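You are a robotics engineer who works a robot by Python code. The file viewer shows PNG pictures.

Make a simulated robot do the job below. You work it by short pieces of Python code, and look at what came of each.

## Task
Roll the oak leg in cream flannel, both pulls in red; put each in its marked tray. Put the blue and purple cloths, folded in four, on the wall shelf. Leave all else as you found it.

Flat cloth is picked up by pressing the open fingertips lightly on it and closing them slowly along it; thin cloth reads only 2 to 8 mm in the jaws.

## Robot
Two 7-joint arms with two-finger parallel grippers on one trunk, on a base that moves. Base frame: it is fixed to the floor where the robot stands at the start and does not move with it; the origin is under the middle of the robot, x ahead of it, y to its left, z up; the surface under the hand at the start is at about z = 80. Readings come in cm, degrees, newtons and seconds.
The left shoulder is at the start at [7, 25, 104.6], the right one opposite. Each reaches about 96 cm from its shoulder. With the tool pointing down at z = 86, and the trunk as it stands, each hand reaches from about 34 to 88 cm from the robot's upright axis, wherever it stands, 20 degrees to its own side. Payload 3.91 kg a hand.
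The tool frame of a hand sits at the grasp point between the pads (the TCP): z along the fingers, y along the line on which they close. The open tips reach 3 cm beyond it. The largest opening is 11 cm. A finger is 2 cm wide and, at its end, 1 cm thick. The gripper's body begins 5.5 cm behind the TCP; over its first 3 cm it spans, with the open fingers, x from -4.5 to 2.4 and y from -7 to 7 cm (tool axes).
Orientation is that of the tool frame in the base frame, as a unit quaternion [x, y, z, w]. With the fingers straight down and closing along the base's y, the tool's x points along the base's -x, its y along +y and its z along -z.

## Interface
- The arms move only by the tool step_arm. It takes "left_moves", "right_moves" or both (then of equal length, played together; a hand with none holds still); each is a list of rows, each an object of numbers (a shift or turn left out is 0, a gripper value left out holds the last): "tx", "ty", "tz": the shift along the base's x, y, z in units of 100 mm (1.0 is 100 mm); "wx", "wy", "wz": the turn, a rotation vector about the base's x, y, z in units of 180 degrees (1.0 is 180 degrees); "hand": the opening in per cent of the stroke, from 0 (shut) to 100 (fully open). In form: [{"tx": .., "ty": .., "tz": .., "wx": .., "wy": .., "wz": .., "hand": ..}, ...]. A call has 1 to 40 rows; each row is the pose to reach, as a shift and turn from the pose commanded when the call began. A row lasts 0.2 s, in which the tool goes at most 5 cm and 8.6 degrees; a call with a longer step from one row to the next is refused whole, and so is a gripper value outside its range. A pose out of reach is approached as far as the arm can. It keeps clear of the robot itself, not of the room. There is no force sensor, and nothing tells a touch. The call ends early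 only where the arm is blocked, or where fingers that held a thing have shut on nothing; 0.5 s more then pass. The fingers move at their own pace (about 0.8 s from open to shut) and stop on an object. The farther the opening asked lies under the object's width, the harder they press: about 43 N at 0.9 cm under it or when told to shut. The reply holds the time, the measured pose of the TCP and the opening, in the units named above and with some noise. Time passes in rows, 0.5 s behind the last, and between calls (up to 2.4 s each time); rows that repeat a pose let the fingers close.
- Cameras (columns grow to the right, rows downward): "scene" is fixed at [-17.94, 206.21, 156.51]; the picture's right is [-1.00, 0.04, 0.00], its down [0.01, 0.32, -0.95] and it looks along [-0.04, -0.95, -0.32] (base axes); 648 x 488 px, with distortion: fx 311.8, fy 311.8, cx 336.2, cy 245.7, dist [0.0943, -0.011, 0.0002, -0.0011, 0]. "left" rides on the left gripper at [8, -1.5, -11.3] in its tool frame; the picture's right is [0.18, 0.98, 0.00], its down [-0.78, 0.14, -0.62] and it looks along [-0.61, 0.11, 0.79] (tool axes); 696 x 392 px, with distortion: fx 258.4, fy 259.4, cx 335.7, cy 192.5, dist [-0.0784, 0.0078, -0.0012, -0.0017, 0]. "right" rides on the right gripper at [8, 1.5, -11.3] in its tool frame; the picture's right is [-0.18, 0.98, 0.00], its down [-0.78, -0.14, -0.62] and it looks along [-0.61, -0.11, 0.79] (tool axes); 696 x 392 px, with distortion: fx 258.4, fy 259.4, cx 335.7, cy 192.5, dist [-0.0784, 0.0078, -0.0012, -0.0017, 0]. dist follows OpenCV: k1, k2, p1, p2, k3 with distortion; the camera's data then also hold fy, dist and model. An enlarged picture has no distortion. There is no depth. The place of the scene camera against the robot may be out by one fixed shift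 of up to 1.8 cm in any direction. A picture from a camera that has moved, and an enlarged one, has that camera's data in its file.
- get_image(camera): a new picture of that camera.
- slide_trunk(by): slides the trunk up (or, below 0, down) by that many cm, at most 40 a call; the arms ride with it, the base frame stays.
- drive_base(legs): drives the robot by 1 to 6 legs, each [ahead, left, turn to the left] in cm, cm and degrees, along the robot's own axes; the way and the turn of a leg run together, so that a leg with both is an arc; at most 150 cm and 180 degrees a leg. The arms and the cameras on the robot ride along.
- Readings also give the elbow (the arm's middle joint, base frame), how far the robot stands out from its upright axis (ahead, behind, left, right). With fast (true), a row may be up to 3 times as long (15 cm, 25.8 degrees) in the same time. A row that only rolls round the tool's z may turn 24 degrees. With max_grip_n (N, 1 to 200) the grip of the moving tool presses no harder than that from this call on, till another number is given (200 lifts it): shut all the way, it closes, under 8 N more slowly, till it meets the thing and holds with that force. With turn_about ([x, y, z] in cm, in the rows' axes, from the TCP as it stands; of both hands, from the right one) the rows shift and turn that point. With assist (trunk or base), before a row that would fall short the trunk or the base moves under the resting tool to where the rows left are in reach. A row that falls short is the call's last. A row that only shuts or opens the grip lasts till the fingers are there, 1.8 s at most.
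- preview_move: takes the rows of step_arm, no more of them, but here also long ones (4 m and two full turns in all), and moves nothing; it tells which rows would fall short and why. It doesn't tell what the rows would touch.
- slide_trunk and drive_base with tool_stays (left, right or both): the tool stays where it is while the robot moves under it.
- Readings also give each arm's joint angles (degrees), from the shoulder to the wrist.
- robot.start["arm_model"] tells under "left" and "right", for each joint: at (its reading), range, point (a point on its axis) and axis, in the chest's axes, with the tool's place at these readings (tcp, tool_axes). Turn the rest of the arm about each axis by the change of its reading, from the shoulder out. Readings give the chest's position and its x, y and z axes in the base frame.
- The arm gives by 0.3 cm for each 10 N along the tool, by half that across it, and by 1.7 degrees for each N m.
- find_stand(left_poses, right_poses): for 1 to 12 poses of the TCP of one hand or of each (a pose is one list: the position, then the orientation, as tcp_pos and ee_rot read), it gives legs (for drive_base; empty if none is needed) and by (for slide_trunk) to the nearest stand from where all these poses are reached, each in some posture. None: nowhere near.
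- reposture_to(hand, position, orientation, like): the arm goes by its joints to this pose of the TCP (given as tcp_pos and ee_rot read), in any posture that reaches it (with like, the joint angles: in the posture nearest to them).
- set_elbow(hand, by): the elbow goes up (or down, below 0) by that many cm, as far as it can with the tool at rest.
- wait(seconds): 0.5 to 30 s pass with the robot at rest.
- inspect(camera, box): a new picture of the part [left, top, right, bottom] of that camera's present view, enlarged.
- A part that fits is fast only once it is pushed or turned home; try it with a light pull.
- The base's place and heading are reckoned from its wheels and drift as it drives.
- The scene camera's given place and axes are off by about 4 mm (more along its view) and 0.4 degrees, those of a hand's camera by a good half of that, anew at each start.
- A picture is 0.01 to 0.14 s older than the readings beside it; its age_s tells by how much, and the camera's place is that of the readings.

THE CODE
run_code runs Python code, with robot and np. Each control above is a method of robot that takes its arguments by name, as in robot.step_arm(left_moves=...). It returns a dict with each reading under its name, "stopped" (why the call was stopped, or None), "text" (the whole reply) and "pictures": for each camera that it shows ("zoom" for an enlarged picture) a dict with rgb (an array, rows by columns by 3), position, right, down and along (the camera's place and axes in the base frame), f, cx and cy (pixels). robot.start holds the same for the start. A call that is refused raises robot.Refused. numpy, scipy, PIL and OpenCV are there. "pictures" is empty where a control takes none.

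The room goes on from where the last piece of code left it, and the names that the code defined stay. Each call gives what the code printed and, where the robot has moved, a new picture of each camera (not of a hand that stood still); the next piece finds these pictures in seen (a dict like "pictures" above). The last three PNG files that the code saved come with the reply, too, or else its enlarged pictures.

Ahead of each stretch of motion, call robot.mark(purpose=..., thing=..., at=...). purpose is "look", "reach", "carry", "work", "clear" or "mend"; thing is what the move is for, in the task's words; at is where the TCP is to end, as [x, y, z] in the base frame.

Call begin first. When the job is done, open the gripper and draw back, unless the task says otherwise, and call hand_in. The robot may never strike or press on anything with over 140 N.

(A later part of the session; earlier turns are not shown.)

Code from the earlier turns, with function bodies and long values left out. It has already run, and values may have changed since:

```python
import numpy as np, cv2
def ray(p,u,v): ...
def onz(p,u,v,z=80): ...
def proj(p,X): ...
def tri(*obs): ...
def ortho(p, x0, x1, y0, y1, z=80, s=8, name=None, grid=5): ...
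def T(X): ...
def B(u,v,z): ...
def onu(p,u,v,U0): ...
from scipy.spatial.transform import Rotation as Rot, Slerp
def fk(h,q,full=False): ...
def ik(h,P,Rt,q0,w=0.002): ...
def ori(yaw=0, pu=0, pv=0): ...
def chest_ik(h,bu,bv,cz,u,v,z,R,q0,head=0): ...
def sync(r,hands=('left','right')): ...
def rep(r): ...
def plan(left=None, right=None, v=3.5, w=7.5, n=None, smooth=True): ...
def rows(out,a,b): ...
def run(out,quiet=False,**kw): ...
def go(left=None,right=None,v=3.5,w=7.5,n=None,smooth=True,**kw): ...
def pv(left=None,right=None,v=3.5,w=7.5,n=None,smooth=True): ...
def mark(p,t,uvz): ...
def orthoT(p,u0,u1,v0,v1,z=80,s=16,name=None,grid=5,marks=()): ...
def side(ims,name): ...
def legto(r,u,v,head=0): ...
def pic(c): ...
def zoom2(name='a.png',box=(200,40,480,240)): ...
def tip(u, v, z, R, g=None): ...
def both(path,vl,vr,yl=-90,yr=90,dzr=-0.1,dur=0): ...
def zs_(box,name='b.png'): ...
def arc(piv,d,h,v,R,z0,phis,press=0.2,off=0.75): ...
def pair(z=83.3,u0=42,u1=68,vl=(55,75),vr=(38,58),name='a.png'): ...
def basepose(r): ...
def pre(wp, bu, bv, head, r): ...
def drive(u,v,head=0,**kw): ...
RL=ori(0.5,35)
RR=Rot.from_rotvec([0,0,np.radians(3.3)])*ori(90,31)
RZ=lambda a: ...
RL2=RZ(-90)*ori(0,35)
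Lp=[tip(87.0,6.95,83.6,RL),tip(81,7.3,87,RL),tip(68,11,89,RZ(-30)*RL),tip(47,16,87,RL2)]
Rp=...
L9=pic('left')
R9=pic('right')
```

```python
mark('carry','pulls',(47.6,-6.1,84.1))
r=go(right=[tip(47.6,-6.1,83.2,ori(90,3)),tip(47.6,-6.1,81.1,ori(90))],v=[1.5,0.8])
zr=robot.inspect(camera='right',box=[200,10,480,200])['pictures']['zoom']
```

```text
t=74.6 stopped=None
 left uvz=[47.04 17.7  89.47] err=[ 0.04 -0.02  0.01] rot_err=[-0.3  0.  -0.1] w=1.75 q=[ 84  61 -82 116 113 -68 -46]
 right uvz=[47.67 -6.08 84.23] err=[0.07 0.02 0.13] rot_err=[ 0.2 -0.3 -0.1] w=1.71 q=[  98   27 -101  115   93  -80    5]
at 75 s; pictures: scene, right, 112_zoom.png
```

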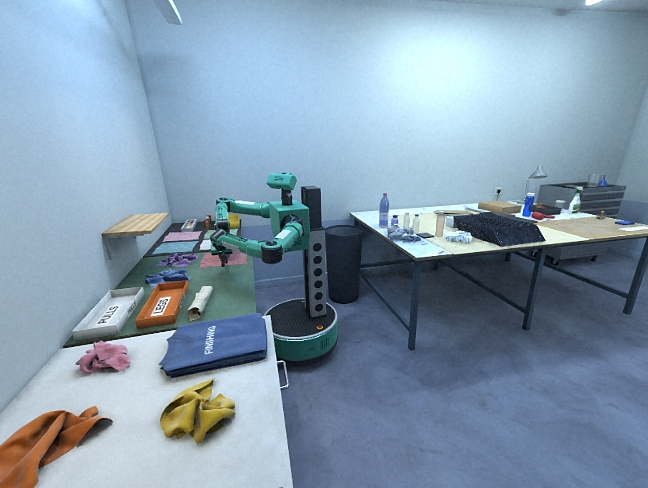

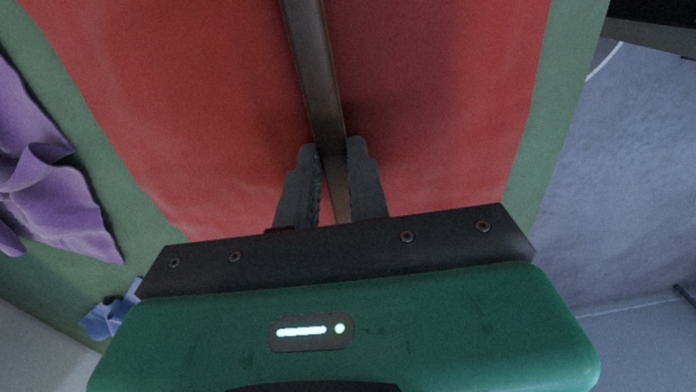

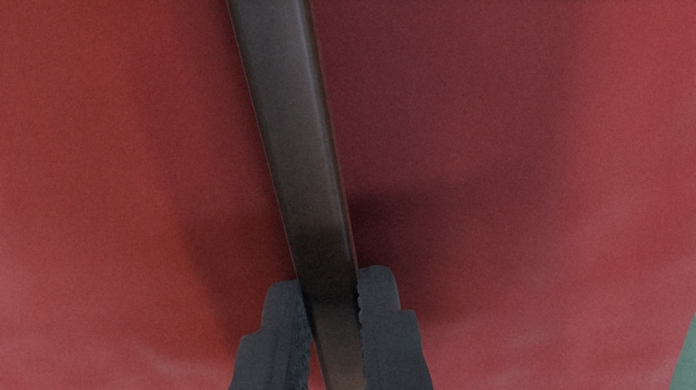

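```python
mark('clear','pulls',(36.4,-13.6,87.5))
r=go(right=[(None,None,3.2)],quiet=True)
mark('carry','pulls',(44.3,-4.3,83.5))
Rp=[tip(47.3,-6.4,84.3,ori(90),3.4),tip(36.4,-13.6,84.8,ori(90),3.4),(None,None,None),(None,None,None)]
Lp=[(None,None,None),tip(45.5,8,86,RL2),tip(44.3,-5.6,83.6,RL2),tip(44.3,-5.9,81.0,RL2)]
r=go(left=Lp,right=Rp,v=[1.7,3,3,1.0])
zoom2(box=(150,0,530,214));zs=zs_((175,225,265,293))
```

```text
t=79.3 stopped=None
 left uvz=[44.36 -4.23 83.45] err=[ 0.06 -0.05 -0.01] rot_err=[ 0.  -0.  -0.1] w=1.75 q=[ 82  33 -90 120  89 -55 -13]
 right uvz=[ 36.43 -13.59  87.74] err=[ 0.03  0.01 -0.06] rot_err=[ 0.3 -0.2 -0.1] w=3.23 q=[103  37 -98 138  96 -82  18]
at 79 s; pictures: scene, right, left, a.png, b.png
```

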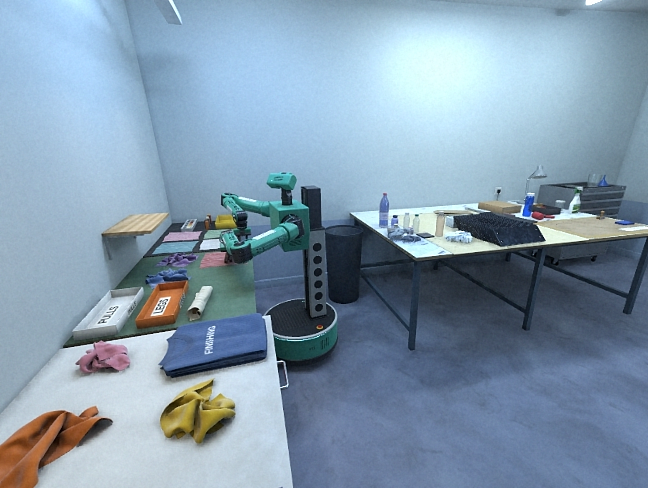

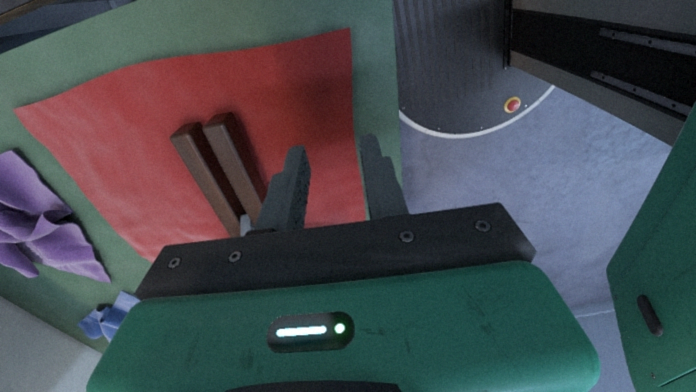

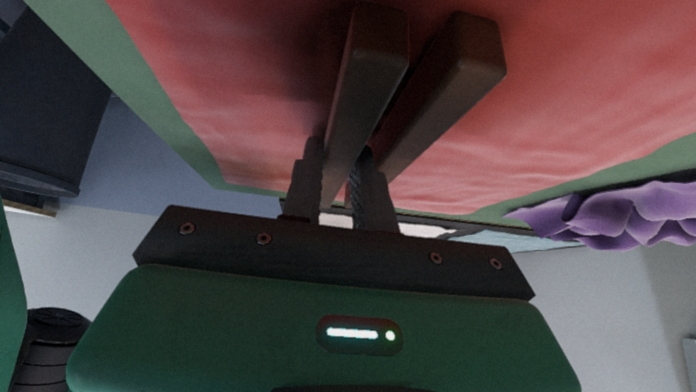

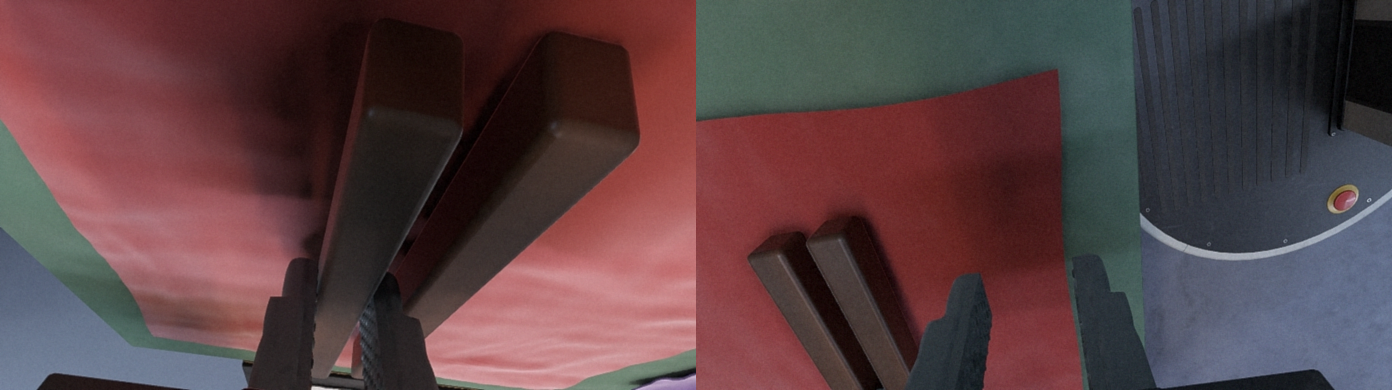

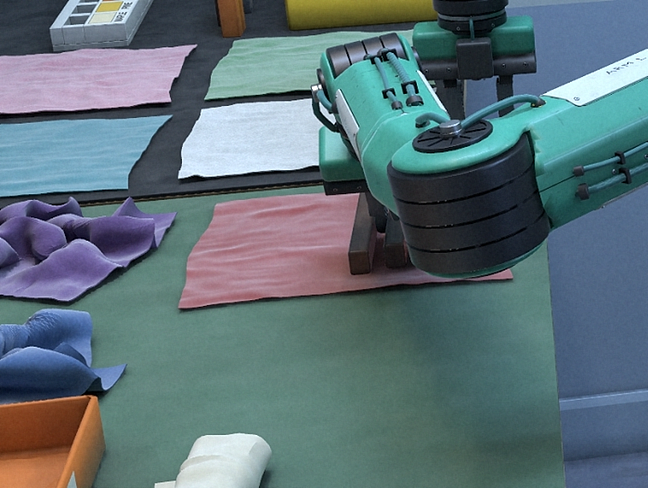

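```python
mark('clear','pulls',(36.4,1.5,87.5))
r=go(left=[tip(44.15,-5.9,80.9,RL2,2.6)],n=[2],quiet=True)
mark('reach','red flannel',(36.4,1.5,83))
r=go(left=[tip(44.1,-4.2,84.2,RL2,2.6),tip(36.3,1.5,84.0,ori(-90),3.3)],v=[1.7,3])
L10=pic('left');R10=pic('right')
side([orthoT(L10,28,68,-10,15,z=80,s=16),orthoT(R10,28,68,-25,0,z=80,s=16),orthoT(L10,28,68,-10,15,z=82.1,s=16),orthoT(R10,28,68,-25,0,z=82.1,s=16)],'a.png')
```

```text
t=82.8 stopped=None
 left uvz=[36.35  1.37 87.01] err=[ 0.05 -0.13  0.01] rot_err=[-0.3  0.2 -0. ] w=3.34 q=[100  25 -96 130  96 -82   6]
 right uvz=[ 36.43 -13.61  87.75] err=[ 0.03 -0.01 -0.05] rot_err=[ 0.3 -0.2 -0.1] w=3.23 q=[103  37 -98 138  96 -82  18]
at 83 s; pictures: scene, left, a.png
```

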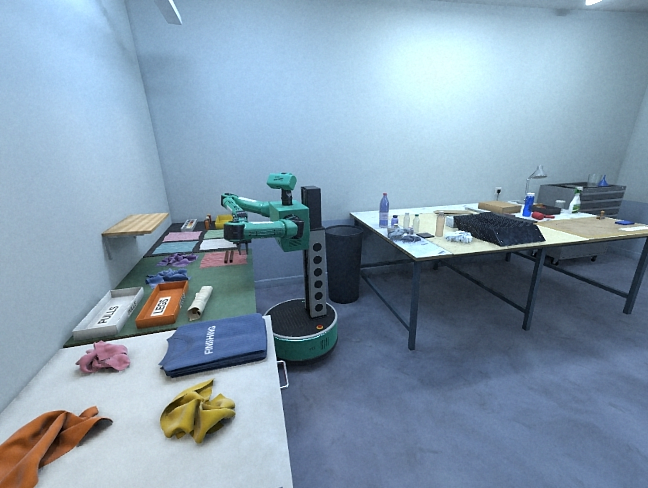

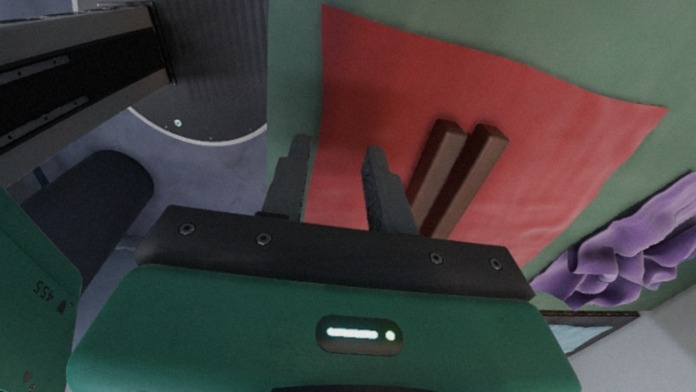

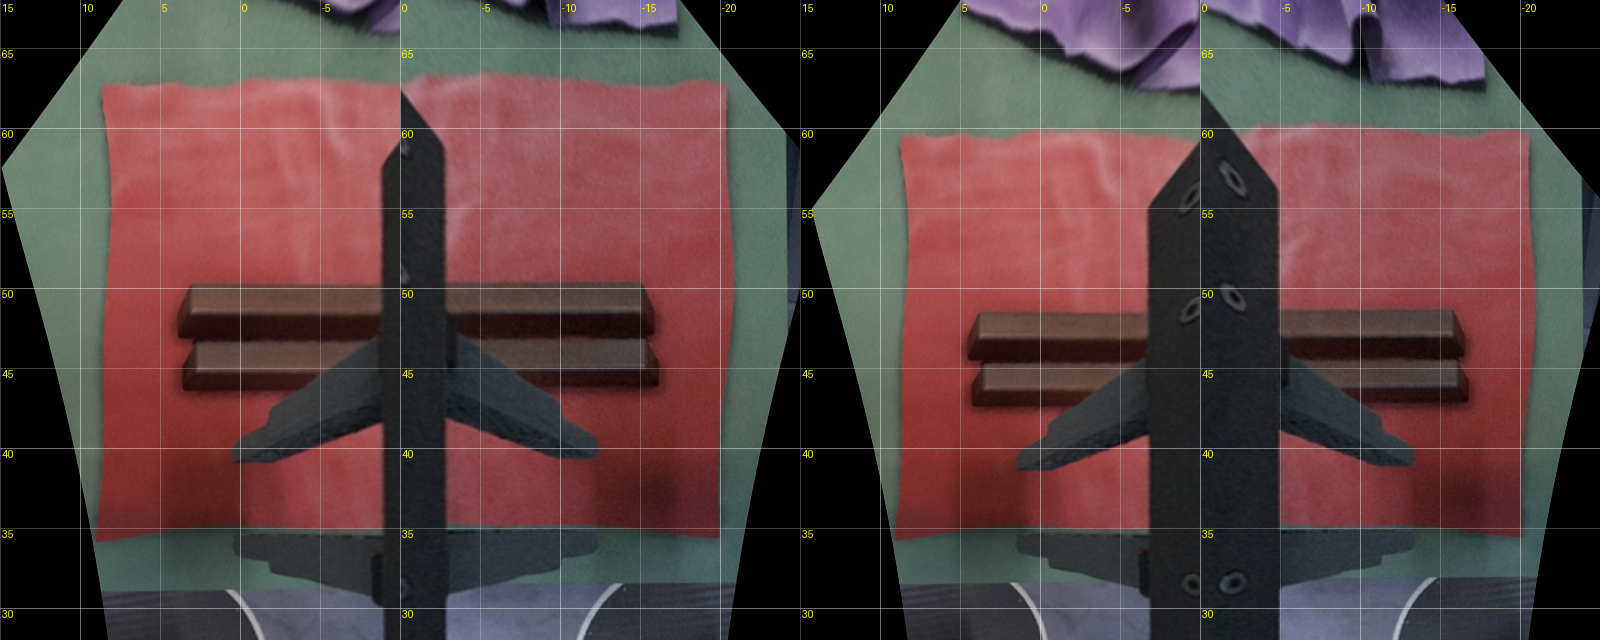

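```python
mark('reach','red flannel',(36.5,1.6,82.8))
r=go(left=[((36.5,1.7,82.72),None,3.3)],right=[((36.55,-13.6,82.65),None,3.3)],v=1.1)
```

```text
t=84.3 stopped=None
 left uvz=[36.45  1.58 82.89] err=[-0.05 -0.12  0.17] rot_err=[-0.3  0.  -0. ] w=3.34 q=[  96   25 -100  130   89  -80    7]
 right uvz=[ 36.54 -13.62  82.85] err=[-0.01 -0.02  0.2 ] rot_err=[-0.2  0.  -0. ] w=3.23 q=[  98   36 -103  138   88  -80   19]
at 84 s; pictures: scene, right, left
```

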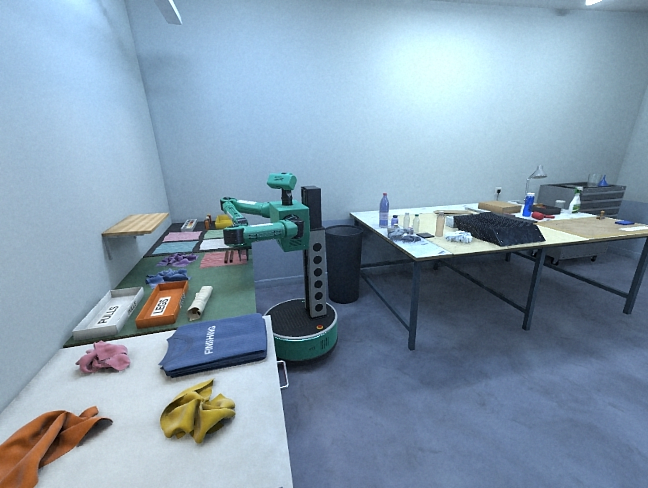

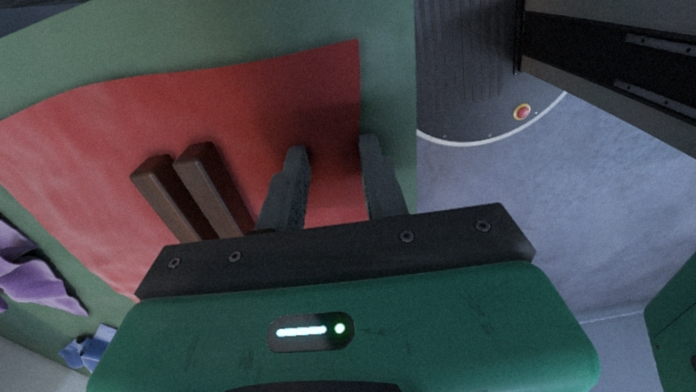

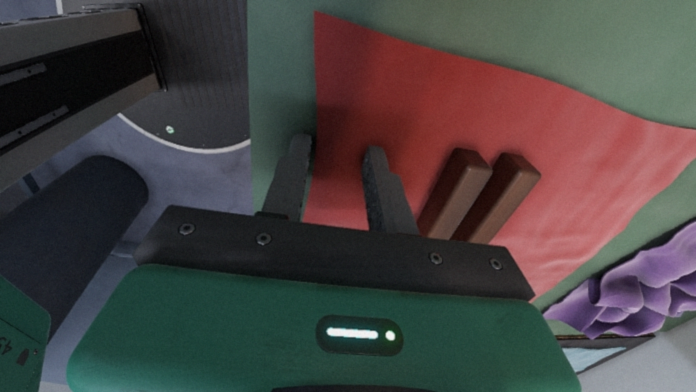

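```python
mark('work','red flannel',(37.9,1.7,82.8))
r=go(left=[((37.9,1.7,82.76),None,0),(None,None,0)],right=[((37.95,-13.6,82.71),None,0),(None,None,0)],n=[7,2],smooth=False,max_grip_n=20)
if min(r['left_grip_width'],r['right_grip_width'])>0.08:
    mark('work','red flannel',(49.5,1.7,86.4))
    r=go(**both([(38.8,82.4,-4,None),(41.3,84.3,-10,None),(44.5,84.8,-18,None),(48.2,83.6,-27,None)],1.7,-13.6,dzr=-0.05),v=1.5)
zoom2(box=(200,10,480,200));zs=zs_((195,240,255,285))
```

```text
t=86.3 stopped=None
 left uvz=[37.84  1.52 82.89] err=[-0.06 -0.18  0.13] rot_err=[ 0.2 -0.  -0.1] w=0.19 q=[  96   25 -100  128   90  -81    5]
 right uvz=[ 37.97 -13.55  82.82] err=[0.02 0.05 0.11] rot_err=[-0.2  0.  -0.1] w=0.19 q=[  98   36 -103  136   88  -80   16]
t=89.2 stopped=None
 left uvz=[49.54  1.5  86.22] err=[-0.02 -0.2  -0.05] rot_err=[-0.2  0.2  0.1] w=0.19 q=[ 92  19 -95  92 117 -97 -24]
 right uvz=[ 49.56 -13.65  86.17] err=[-0.   -0.05 -0.05] rot_err=[ 0.2  0.1 -0. ] w=0.19 q=[ 95  36 -98 104 118 -91 -16]
at 89 s; pictures: scene, right, left, a.png, b.png
```

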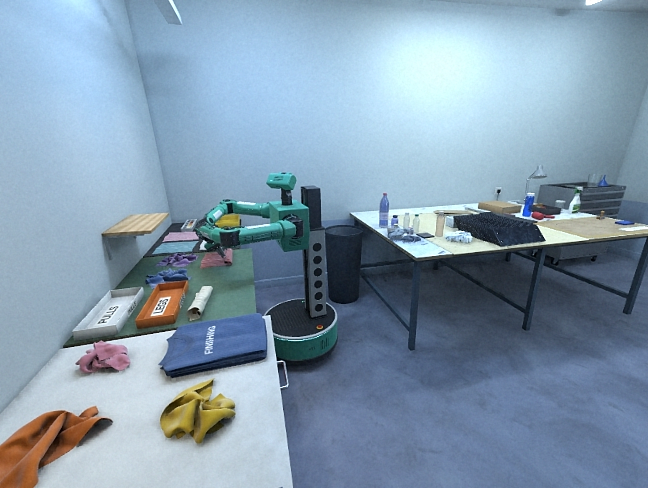

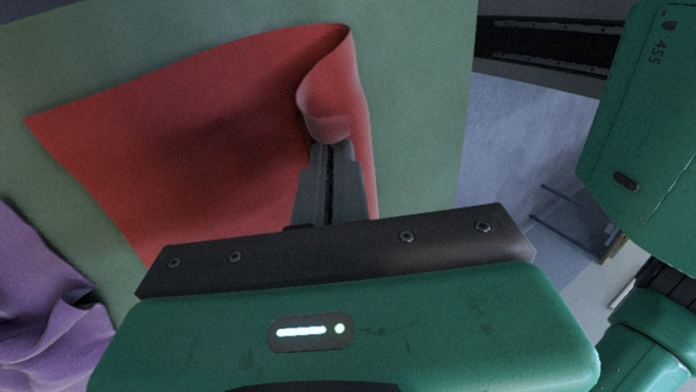

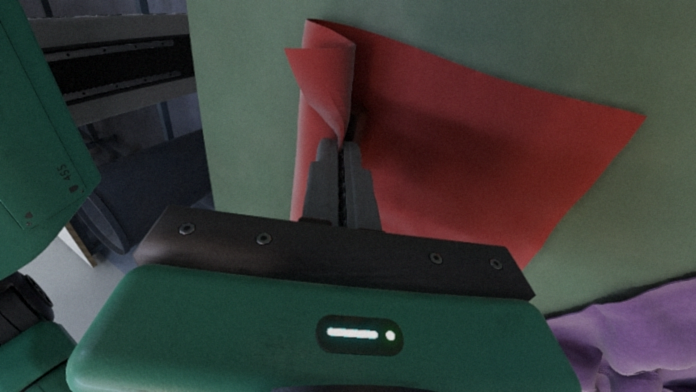

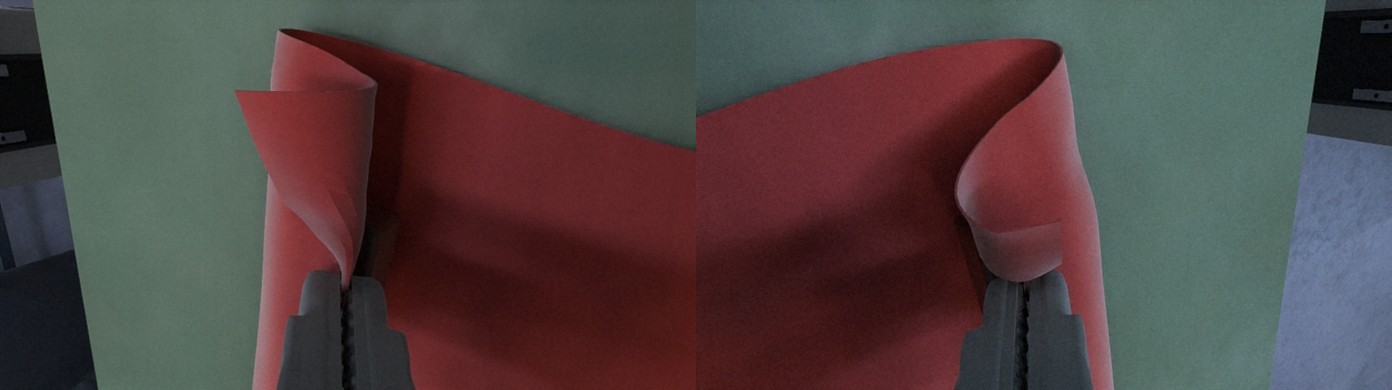

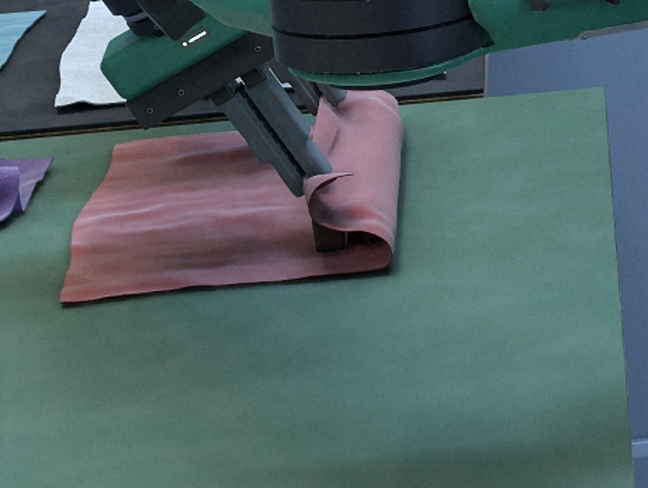

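```python
mark('work','red flannel',(52,1.7,84.7))
r=go(**both([(49.7,82.9,-36,None),(50.3,81.8,-40,None)],1.7,-13.6,dzr=-0.05),v=0.9)
zoom2(box=(200,10,480,200));zs=zs_((195,240,255,285))
```

```text
t=90.7 stopped=None
 left uvz=[52.25  1.51 84.2 ] err=[ 0.02 -0.19  0.1 ] rot_err=[-0.   0.1  0.2] w=0.19 q=[  89   14  -97   77  124 -105  -32]
 right uvz=[ 52.27 -13.65  83.99] err=[ 0.04 -0.05 -0.06] rot_err=[0.3 0.  0. ] w=0.23 q=[ 90  32 -99  91 126 -98 -24]
at 93 s; pictures: scene, right, left, a.png, b.png
```

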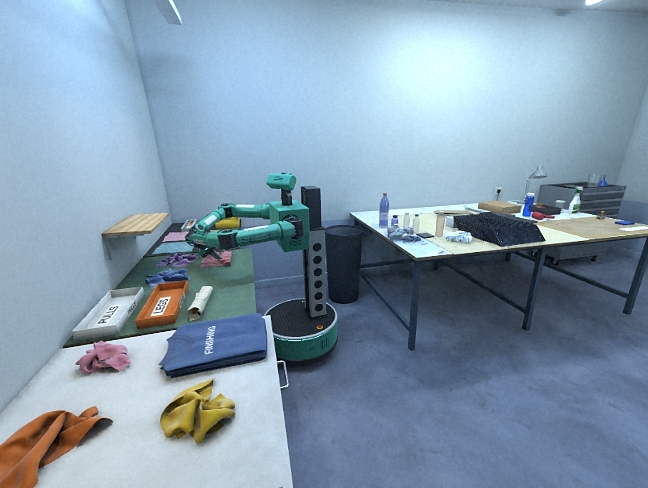

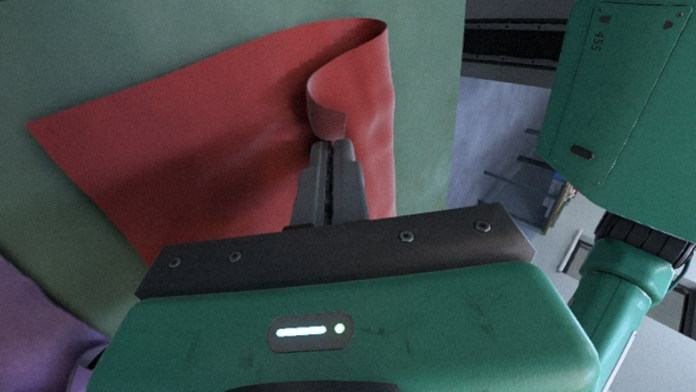

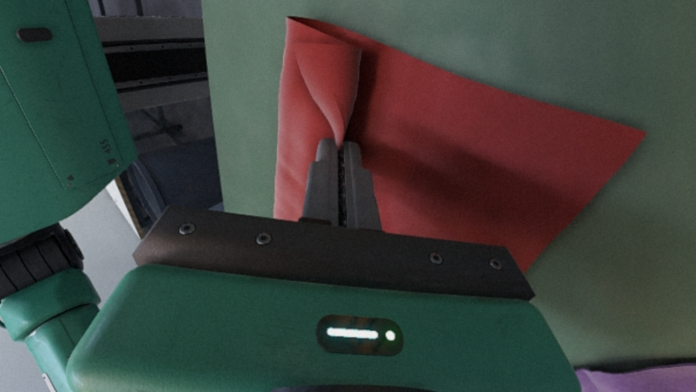

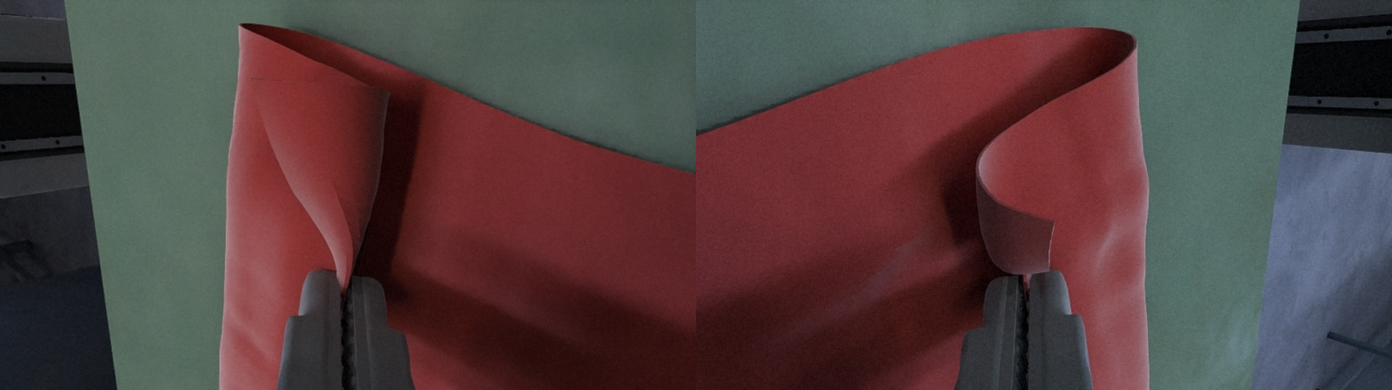

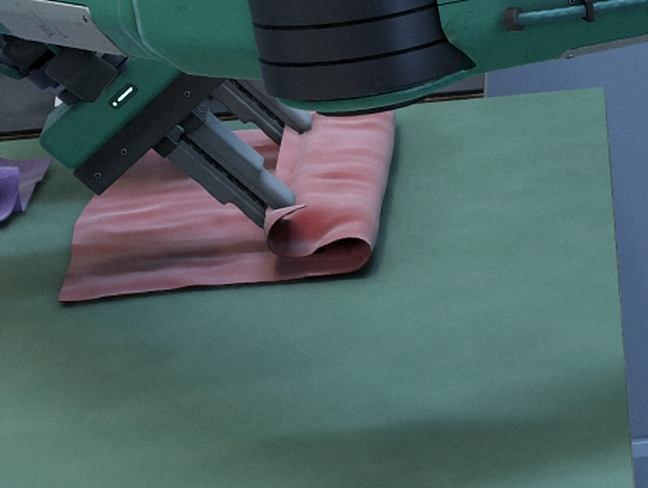

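```python
mark('clear','red flannel',(49,1.7,87.5))
r=go(**both([(50.9,81.45,-40,1.6),(53.0,81.4,-33,1.6),(53.0,84.0,-18,1.6),(49.0,84.6,0,0)],1.7,-13.6,dzr=-0.05),v=[0.5,0.8,1.5,1.5])
zs=zs_((195,240,255,285))
L11,R11=pair(82.0,40,66,(-8,12),(-24,-4))
```

```text
t=96.9 stopped=None
 left uvz=[49.02  1.69 87.63] err=[ 0.02 -0.01  0.03] rot_err=[-0.   0.  -0.1] w=0.00 q=[100  24 -97 110  97 -84 -12]
 right uvz=[ 49.06 -13.66  87.51] err=[ 0.06 -0.06 -0.04] rot_err=[0.2 0.1 0.1] w=0.00 q=[ 102   39 -100  120   96  -83   -3]
at 97 s; pictures: scene, right, left, b.png, a.png
```

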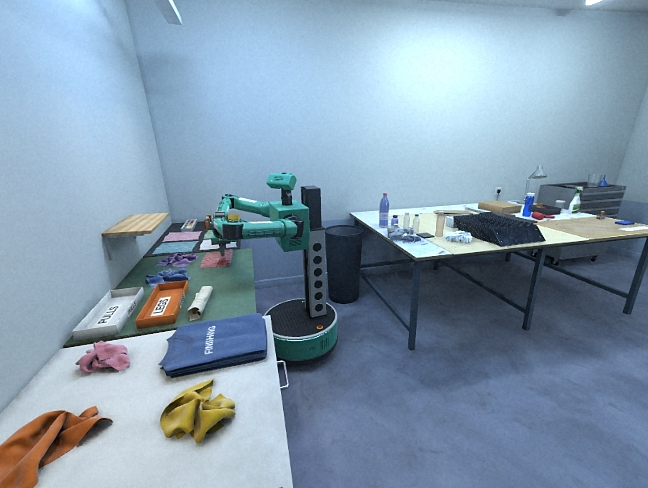

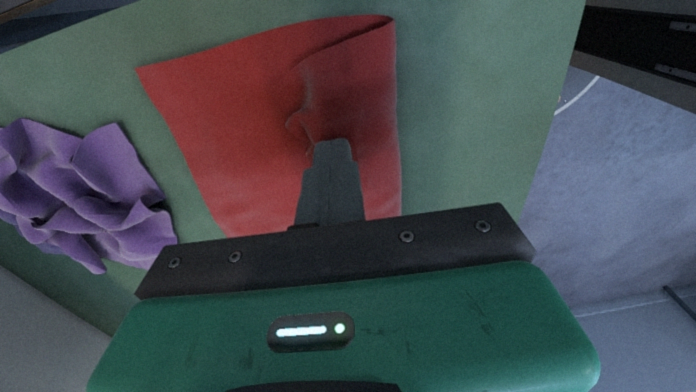

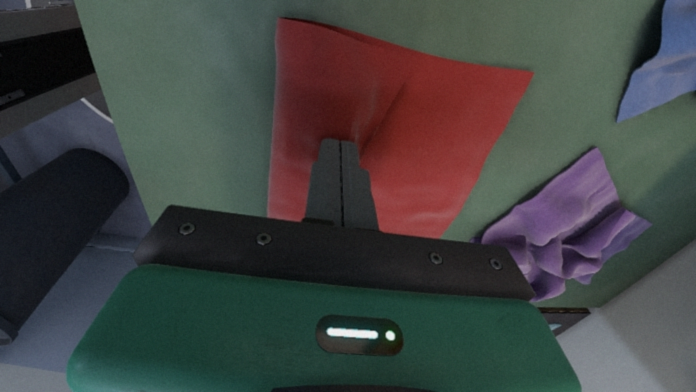

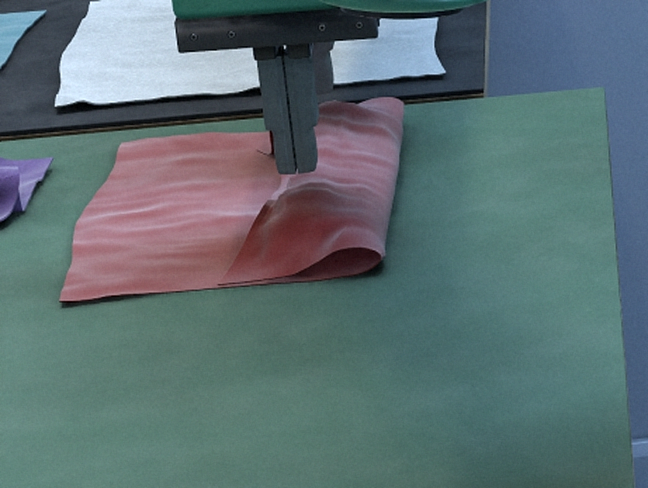

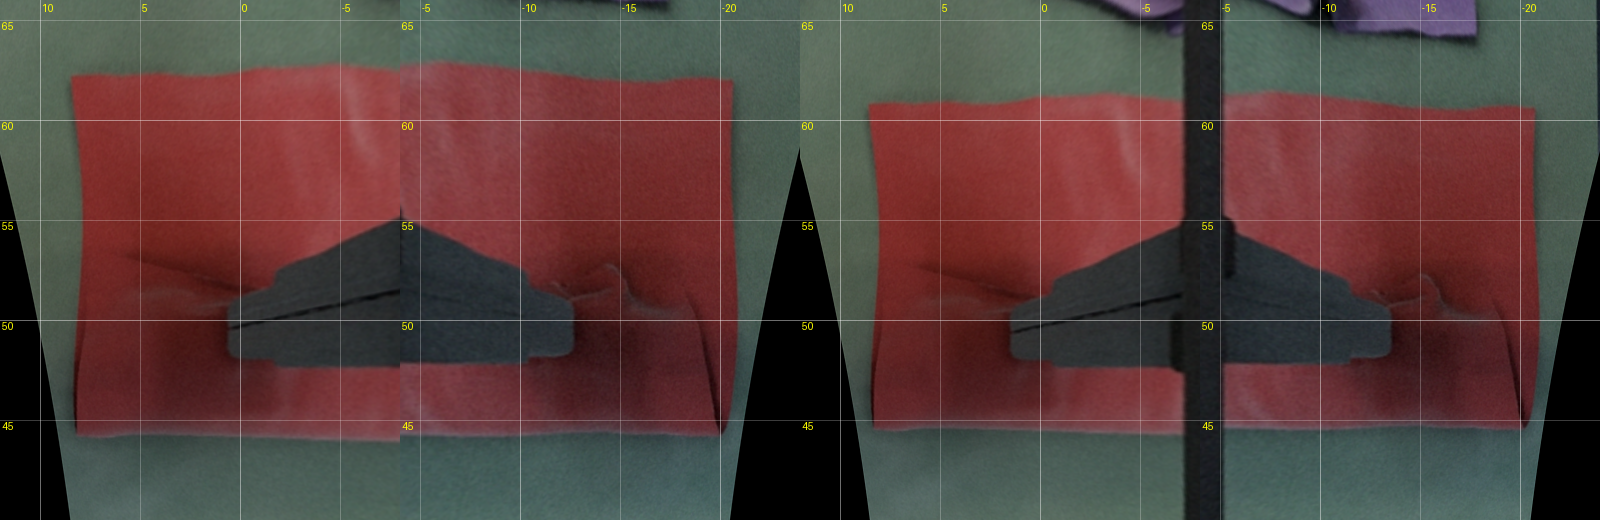

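```python
mark('reach','red flannel',(61.1,1.7,82.8))
r=go(left=[((61.1,1.7,86.5),ori(-90),3.1)],right=[((61.0,-13.6,86.5),ori(90),3.1)],quiet=True)
r=drive(-9,-6.5,0,tool_stays='both')
L12,R12=pair(82.0,42,68,(-8,12),(-24,-4))
```

```text
t=100.8 stopped=None
 left uvz=[61.05  1.88 86.42] err=[0. 0. 0.] rot_err=[0. 0. 0.] w=3.12 q=[ 96  19 -98  72  97 -86 -38]
 right uvz=[ 61.   -13.43  86.34] err=[0. 0. 0.] rot_err=[0. 0. 0.] w=3.12 q=[  97   18 -100   71   98  -85  -37]
base [-9.23 -6.68  0.  ] 0.40000000000000036
at 101 s; pictures: scene, right, left, a.png
```

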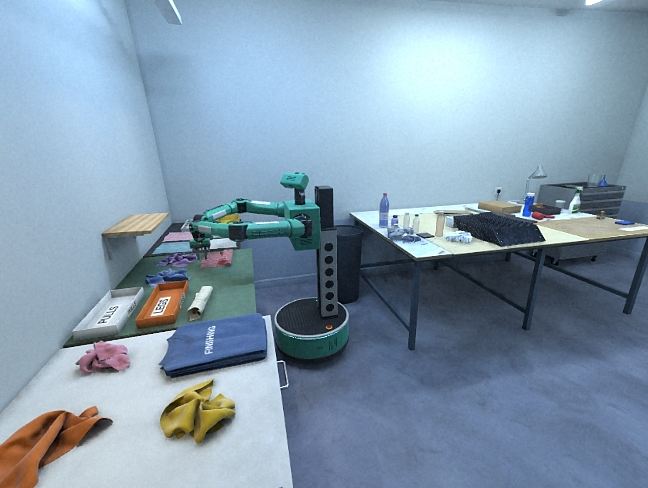

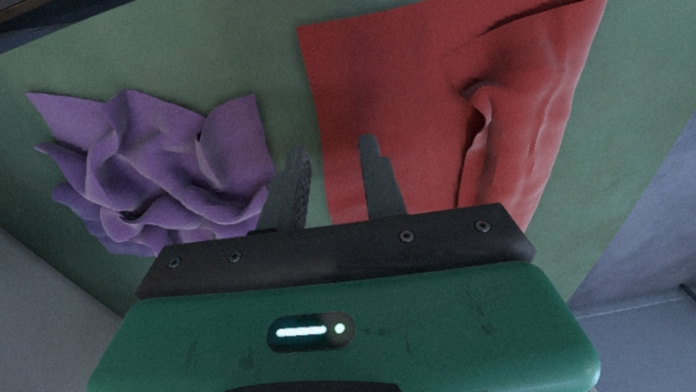

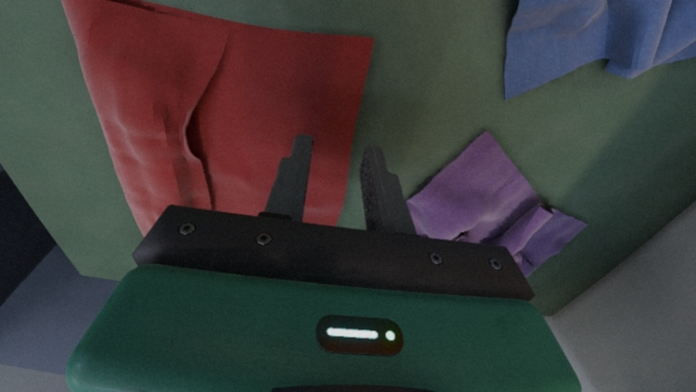

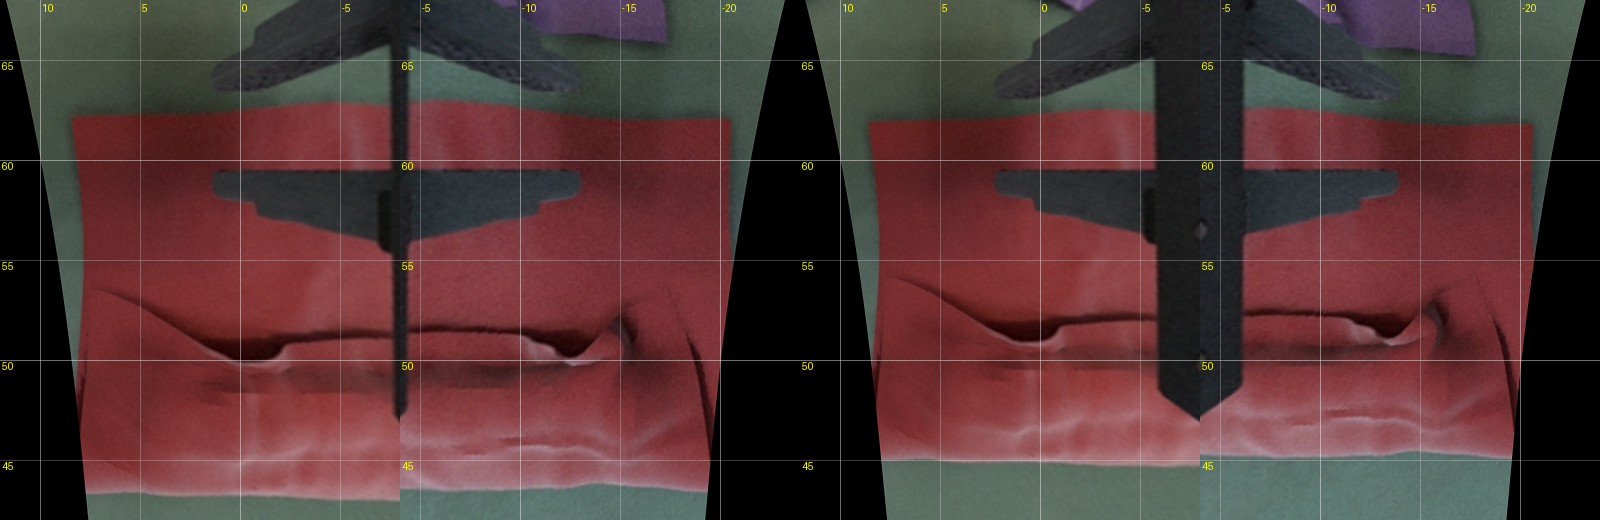

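```python
mark('reach','red flannel',(61.0,1.8,82.8))
r=go(left=[((60.95,1.8,82.7),ori(-90),3.1)],right=[((60.75,-13.6,82.62),ori(90),3.1)],v=1.2)
```

```text
t=102.1 stopped=None
 left uvz=[60.92  1.83 82.86] err=[-0.03  0.03  0.16] rot_err=[0.1 0.2 0.1] w=3.12 q=[ 93  19 -98  72  95 -84 -38]
 right uvz=[ 60.7  -13.61  82.71] err=[-0.05 -0.01  0.09] rot_err=[ 0.   0.  -0.1] w=3.12 q=[  94   18 -100   72   96  -82  -36]
at 102 s; pictures: scene, right, left
```

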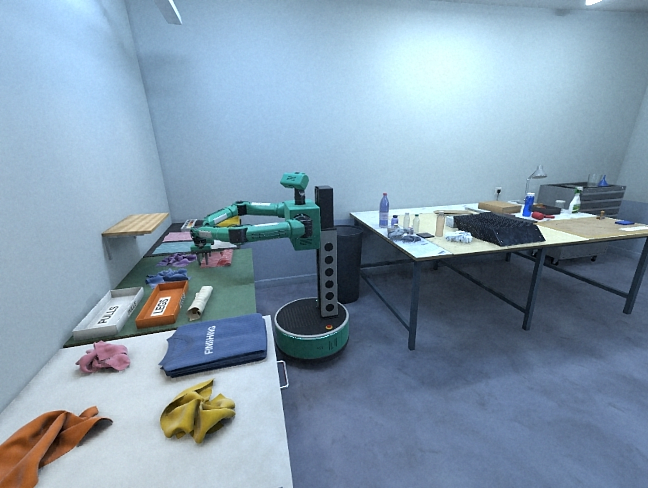

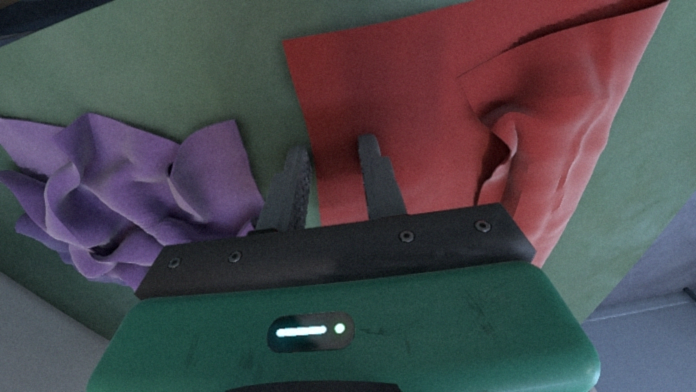

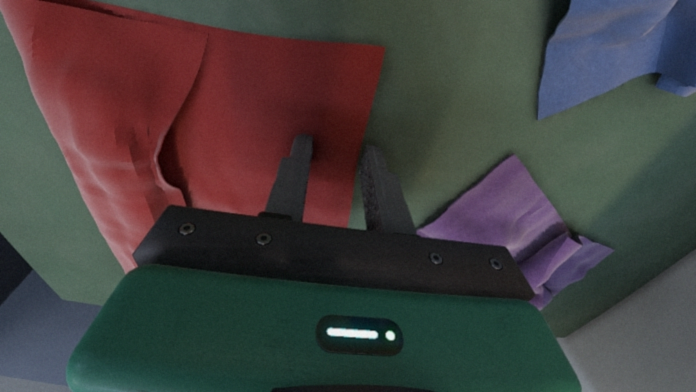

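```python
mark('work','red flannel',(59.6,1.8,82.8))
r=go(left=[((59.6,1.8,82.73),None,0),(None,None,0)],right=[((59.4,-13.6,82.58),None,0),(None,None,0)],n=[7,2],smooth=False,max_grip_n=20)
if min(r['left_grip_width'],r['right_grip_width'])>0.08:
    mark('work','red flannel',(41.5,1.8,86.5))
    r=go(**both([(58.3,83,4,None),(55.3,86.6,11,None),(50.5,88.3,20,None),(46,87.2,28,None),(43.0,84.3,35,None)],1.8,-13.6,dzr=-0.1),v=1.8)
zoom2(box=(150,0,530,214));zs=zs_((195,240,255,285))
```

```text
t=104.4 stopped=None
 left uvz=[59.55  1.79 82.85] err=[-0.05 -0.01  0.12] rot_err=[0.  0.2 0.2] w=0.19 q=[ 93  20 -98  75  94 -84 -35]
 right uvz=[ 59.35 -13.57  82.69] err=[-0.05  0.03  0.11] rot_err=[-0.  -0.2 -0.1] w=0.19 q=[  94   19 -100   76   95  -82  -34]
t=107.9 stopped=None
 left uvz=[41.25  1.77 86.81] err=[-0.02 -0.03  0.05] rot_err=[-0.3  0.2  0.1] w=0.23 q=[ 101   32 -105  130   56  -83   13]
 right uvz=[ 41.23 -13.6   86.66] err=[-0.05 -0.    0.  ] rot_err=[0.  0.1 0.1] w=0.19 q=[ 104   29 -108  130   57  -82   16]
at 108 s; pictures: scene, right, left, a.png, b.png
```

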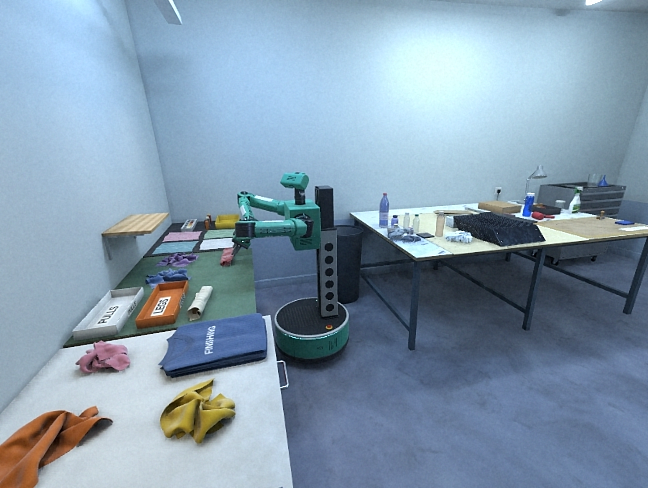

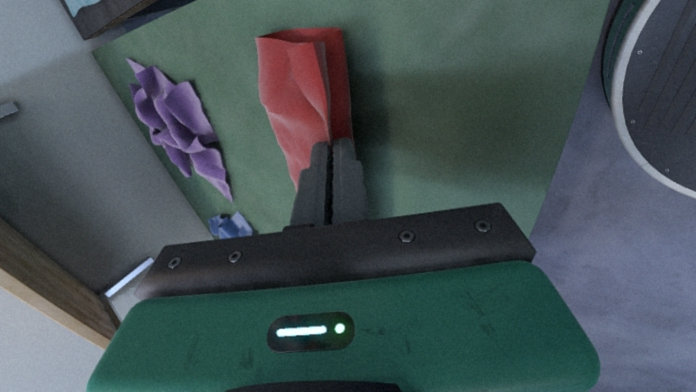

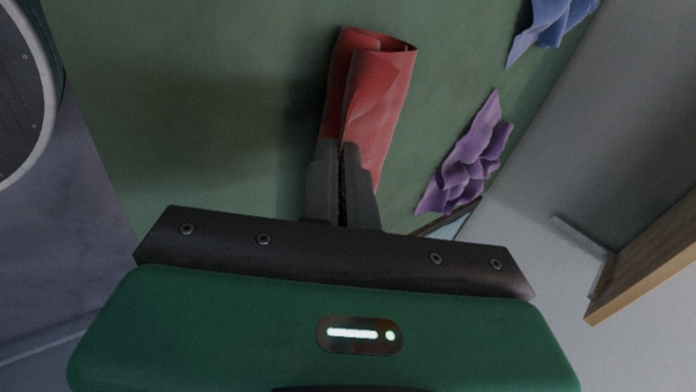

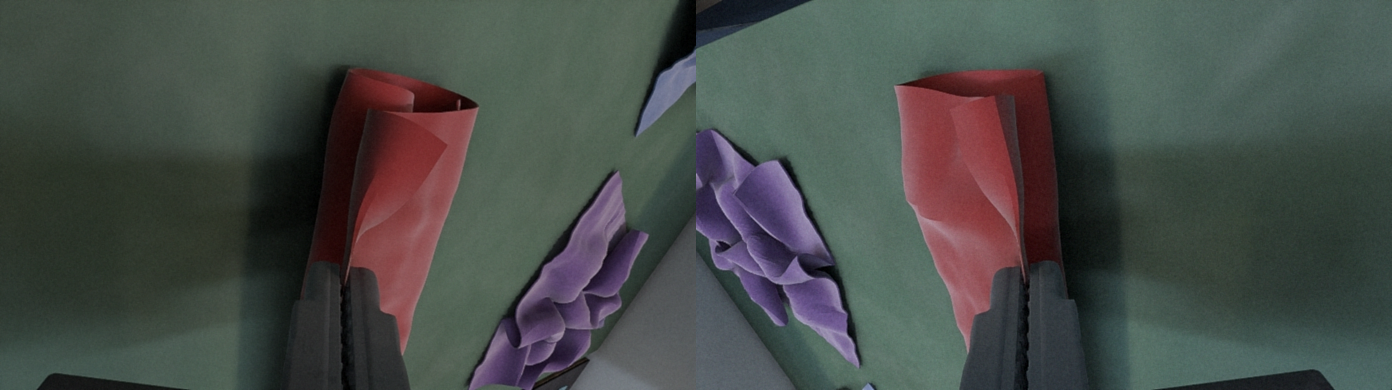

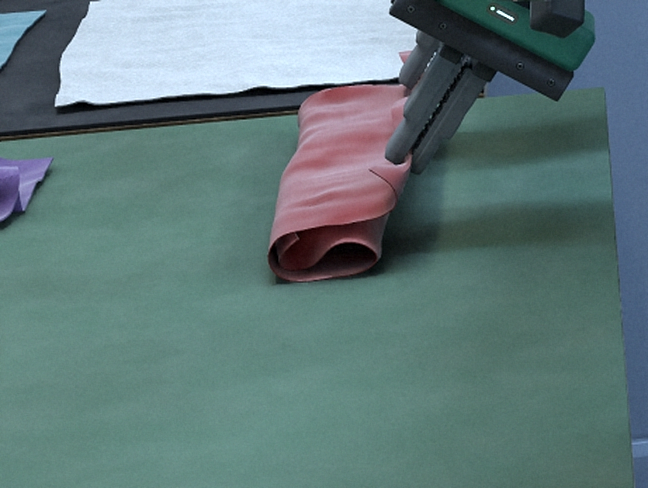

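```python
mark('work','red flannel',(39.8,1.8,83.8))
r=go(**both([(41.7,82.6,38,None),(41.6,81.4,40,None)],1.8,-13.6,dzr=-0.1),v=0.9)
zoom2(box=(150,0,530,214));zs=zs_((195,240,255,285))
```

```text
t=109.4 stopped=None
 left uvz=[39.65  1.79 83.7 ] err=[-0.02 -0.01  0.  ] rot_err=[ 0.1 -0.  -0.1] w=0.23 q=[  97   30 -109  134   45  -86   20]
 right uvz=[ 39.58 -13.6   83.57] err=[-0.09 -0.   -0.03] rot_err=[-0.2 -0.   0.2] w=0.19 q=[ 100   27 -112  133   46  -85   23]
at 110 s; pictures: scene, right, left, a.png, b.png
```

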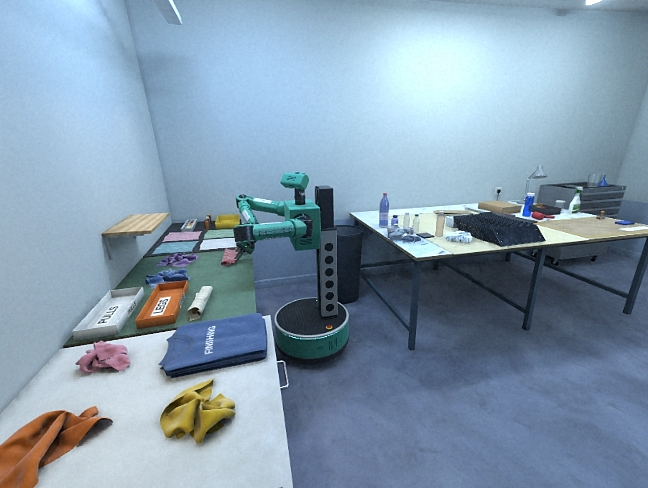

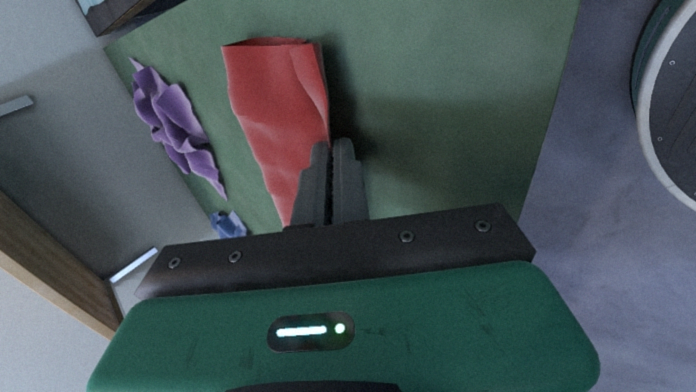

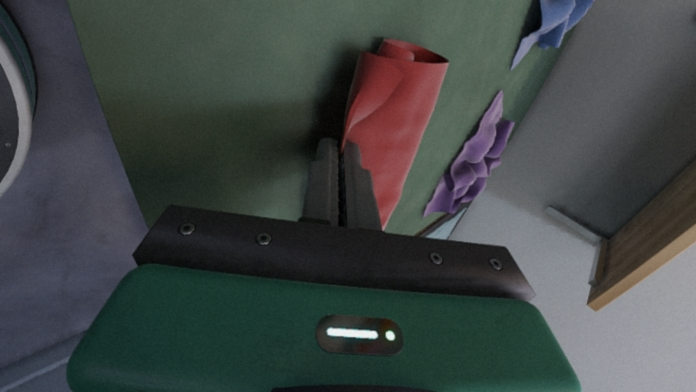

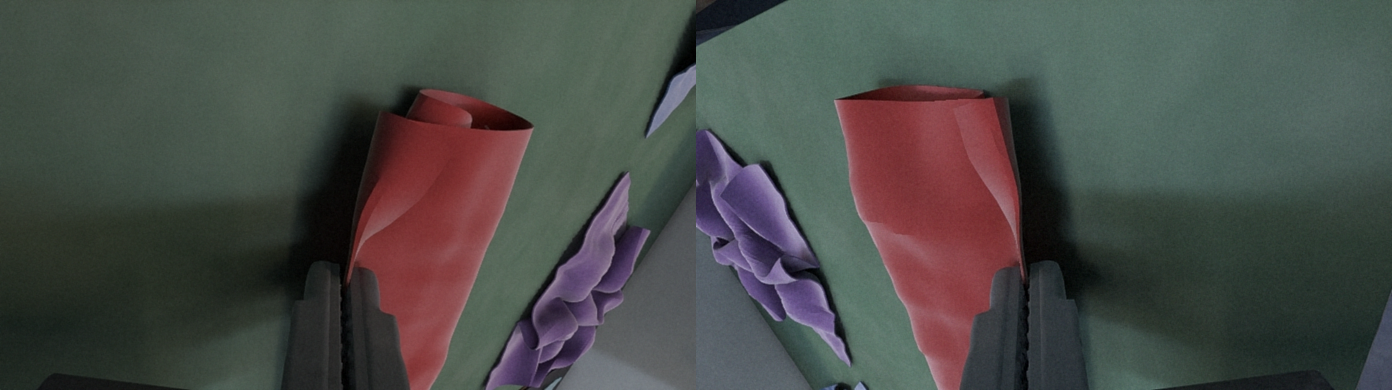

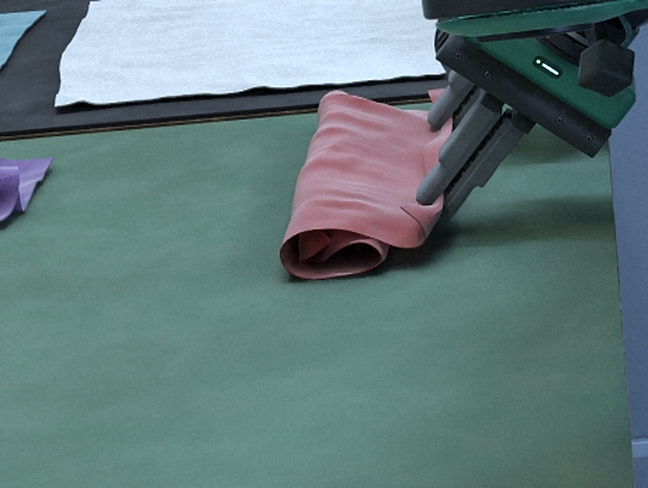

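```python
mark('clear','red flannel',(39,1.8,87))
P=both([(41.0,81.45,40,1.6),(39.0,81.3,33,1.6),(39.0,84.2,20,2.5)],1.8,-13.6,dzr=-0.1)
r=go(**P,v=[0.5,0.8,1.5],quiet=True)
mark('reach','pulls in red flannel',(46.8,-6,89))
r=go(left=[tip(46.6,-6.0,86.5,ori(-90),8.5)],right=[((43,-26,93),ori(90),4)],v=2.8)
zs=zs_((195,240,255,285));L13=pic('left');R13=pic('right')
side([orthoT(L13,34,58,-24,12,z=82,s=20),orthoT(R13,34,58,-24,12,z=82,s=20)],'a.png')
```

```text
t=114.1 stopped=None
 left uvz=[46.52 -6.09 89.51] err=[-0.08 -0.09  0.01] rot_err=[ 0.2  0.1 -0. ] w=8.51 q=[ 99  19 -95  97  98 -87 -13]
 right uvz=[ 42.97 -25.96  92.92] err=[-0.03  0.04 -0.08] rot_err=[ 0.2 -0.3 -0.1] w=3.99 q=[107  47 -99 114 102 -88 -23]
at 114 s; pictures: scene, right, left, b.png, a.png
```

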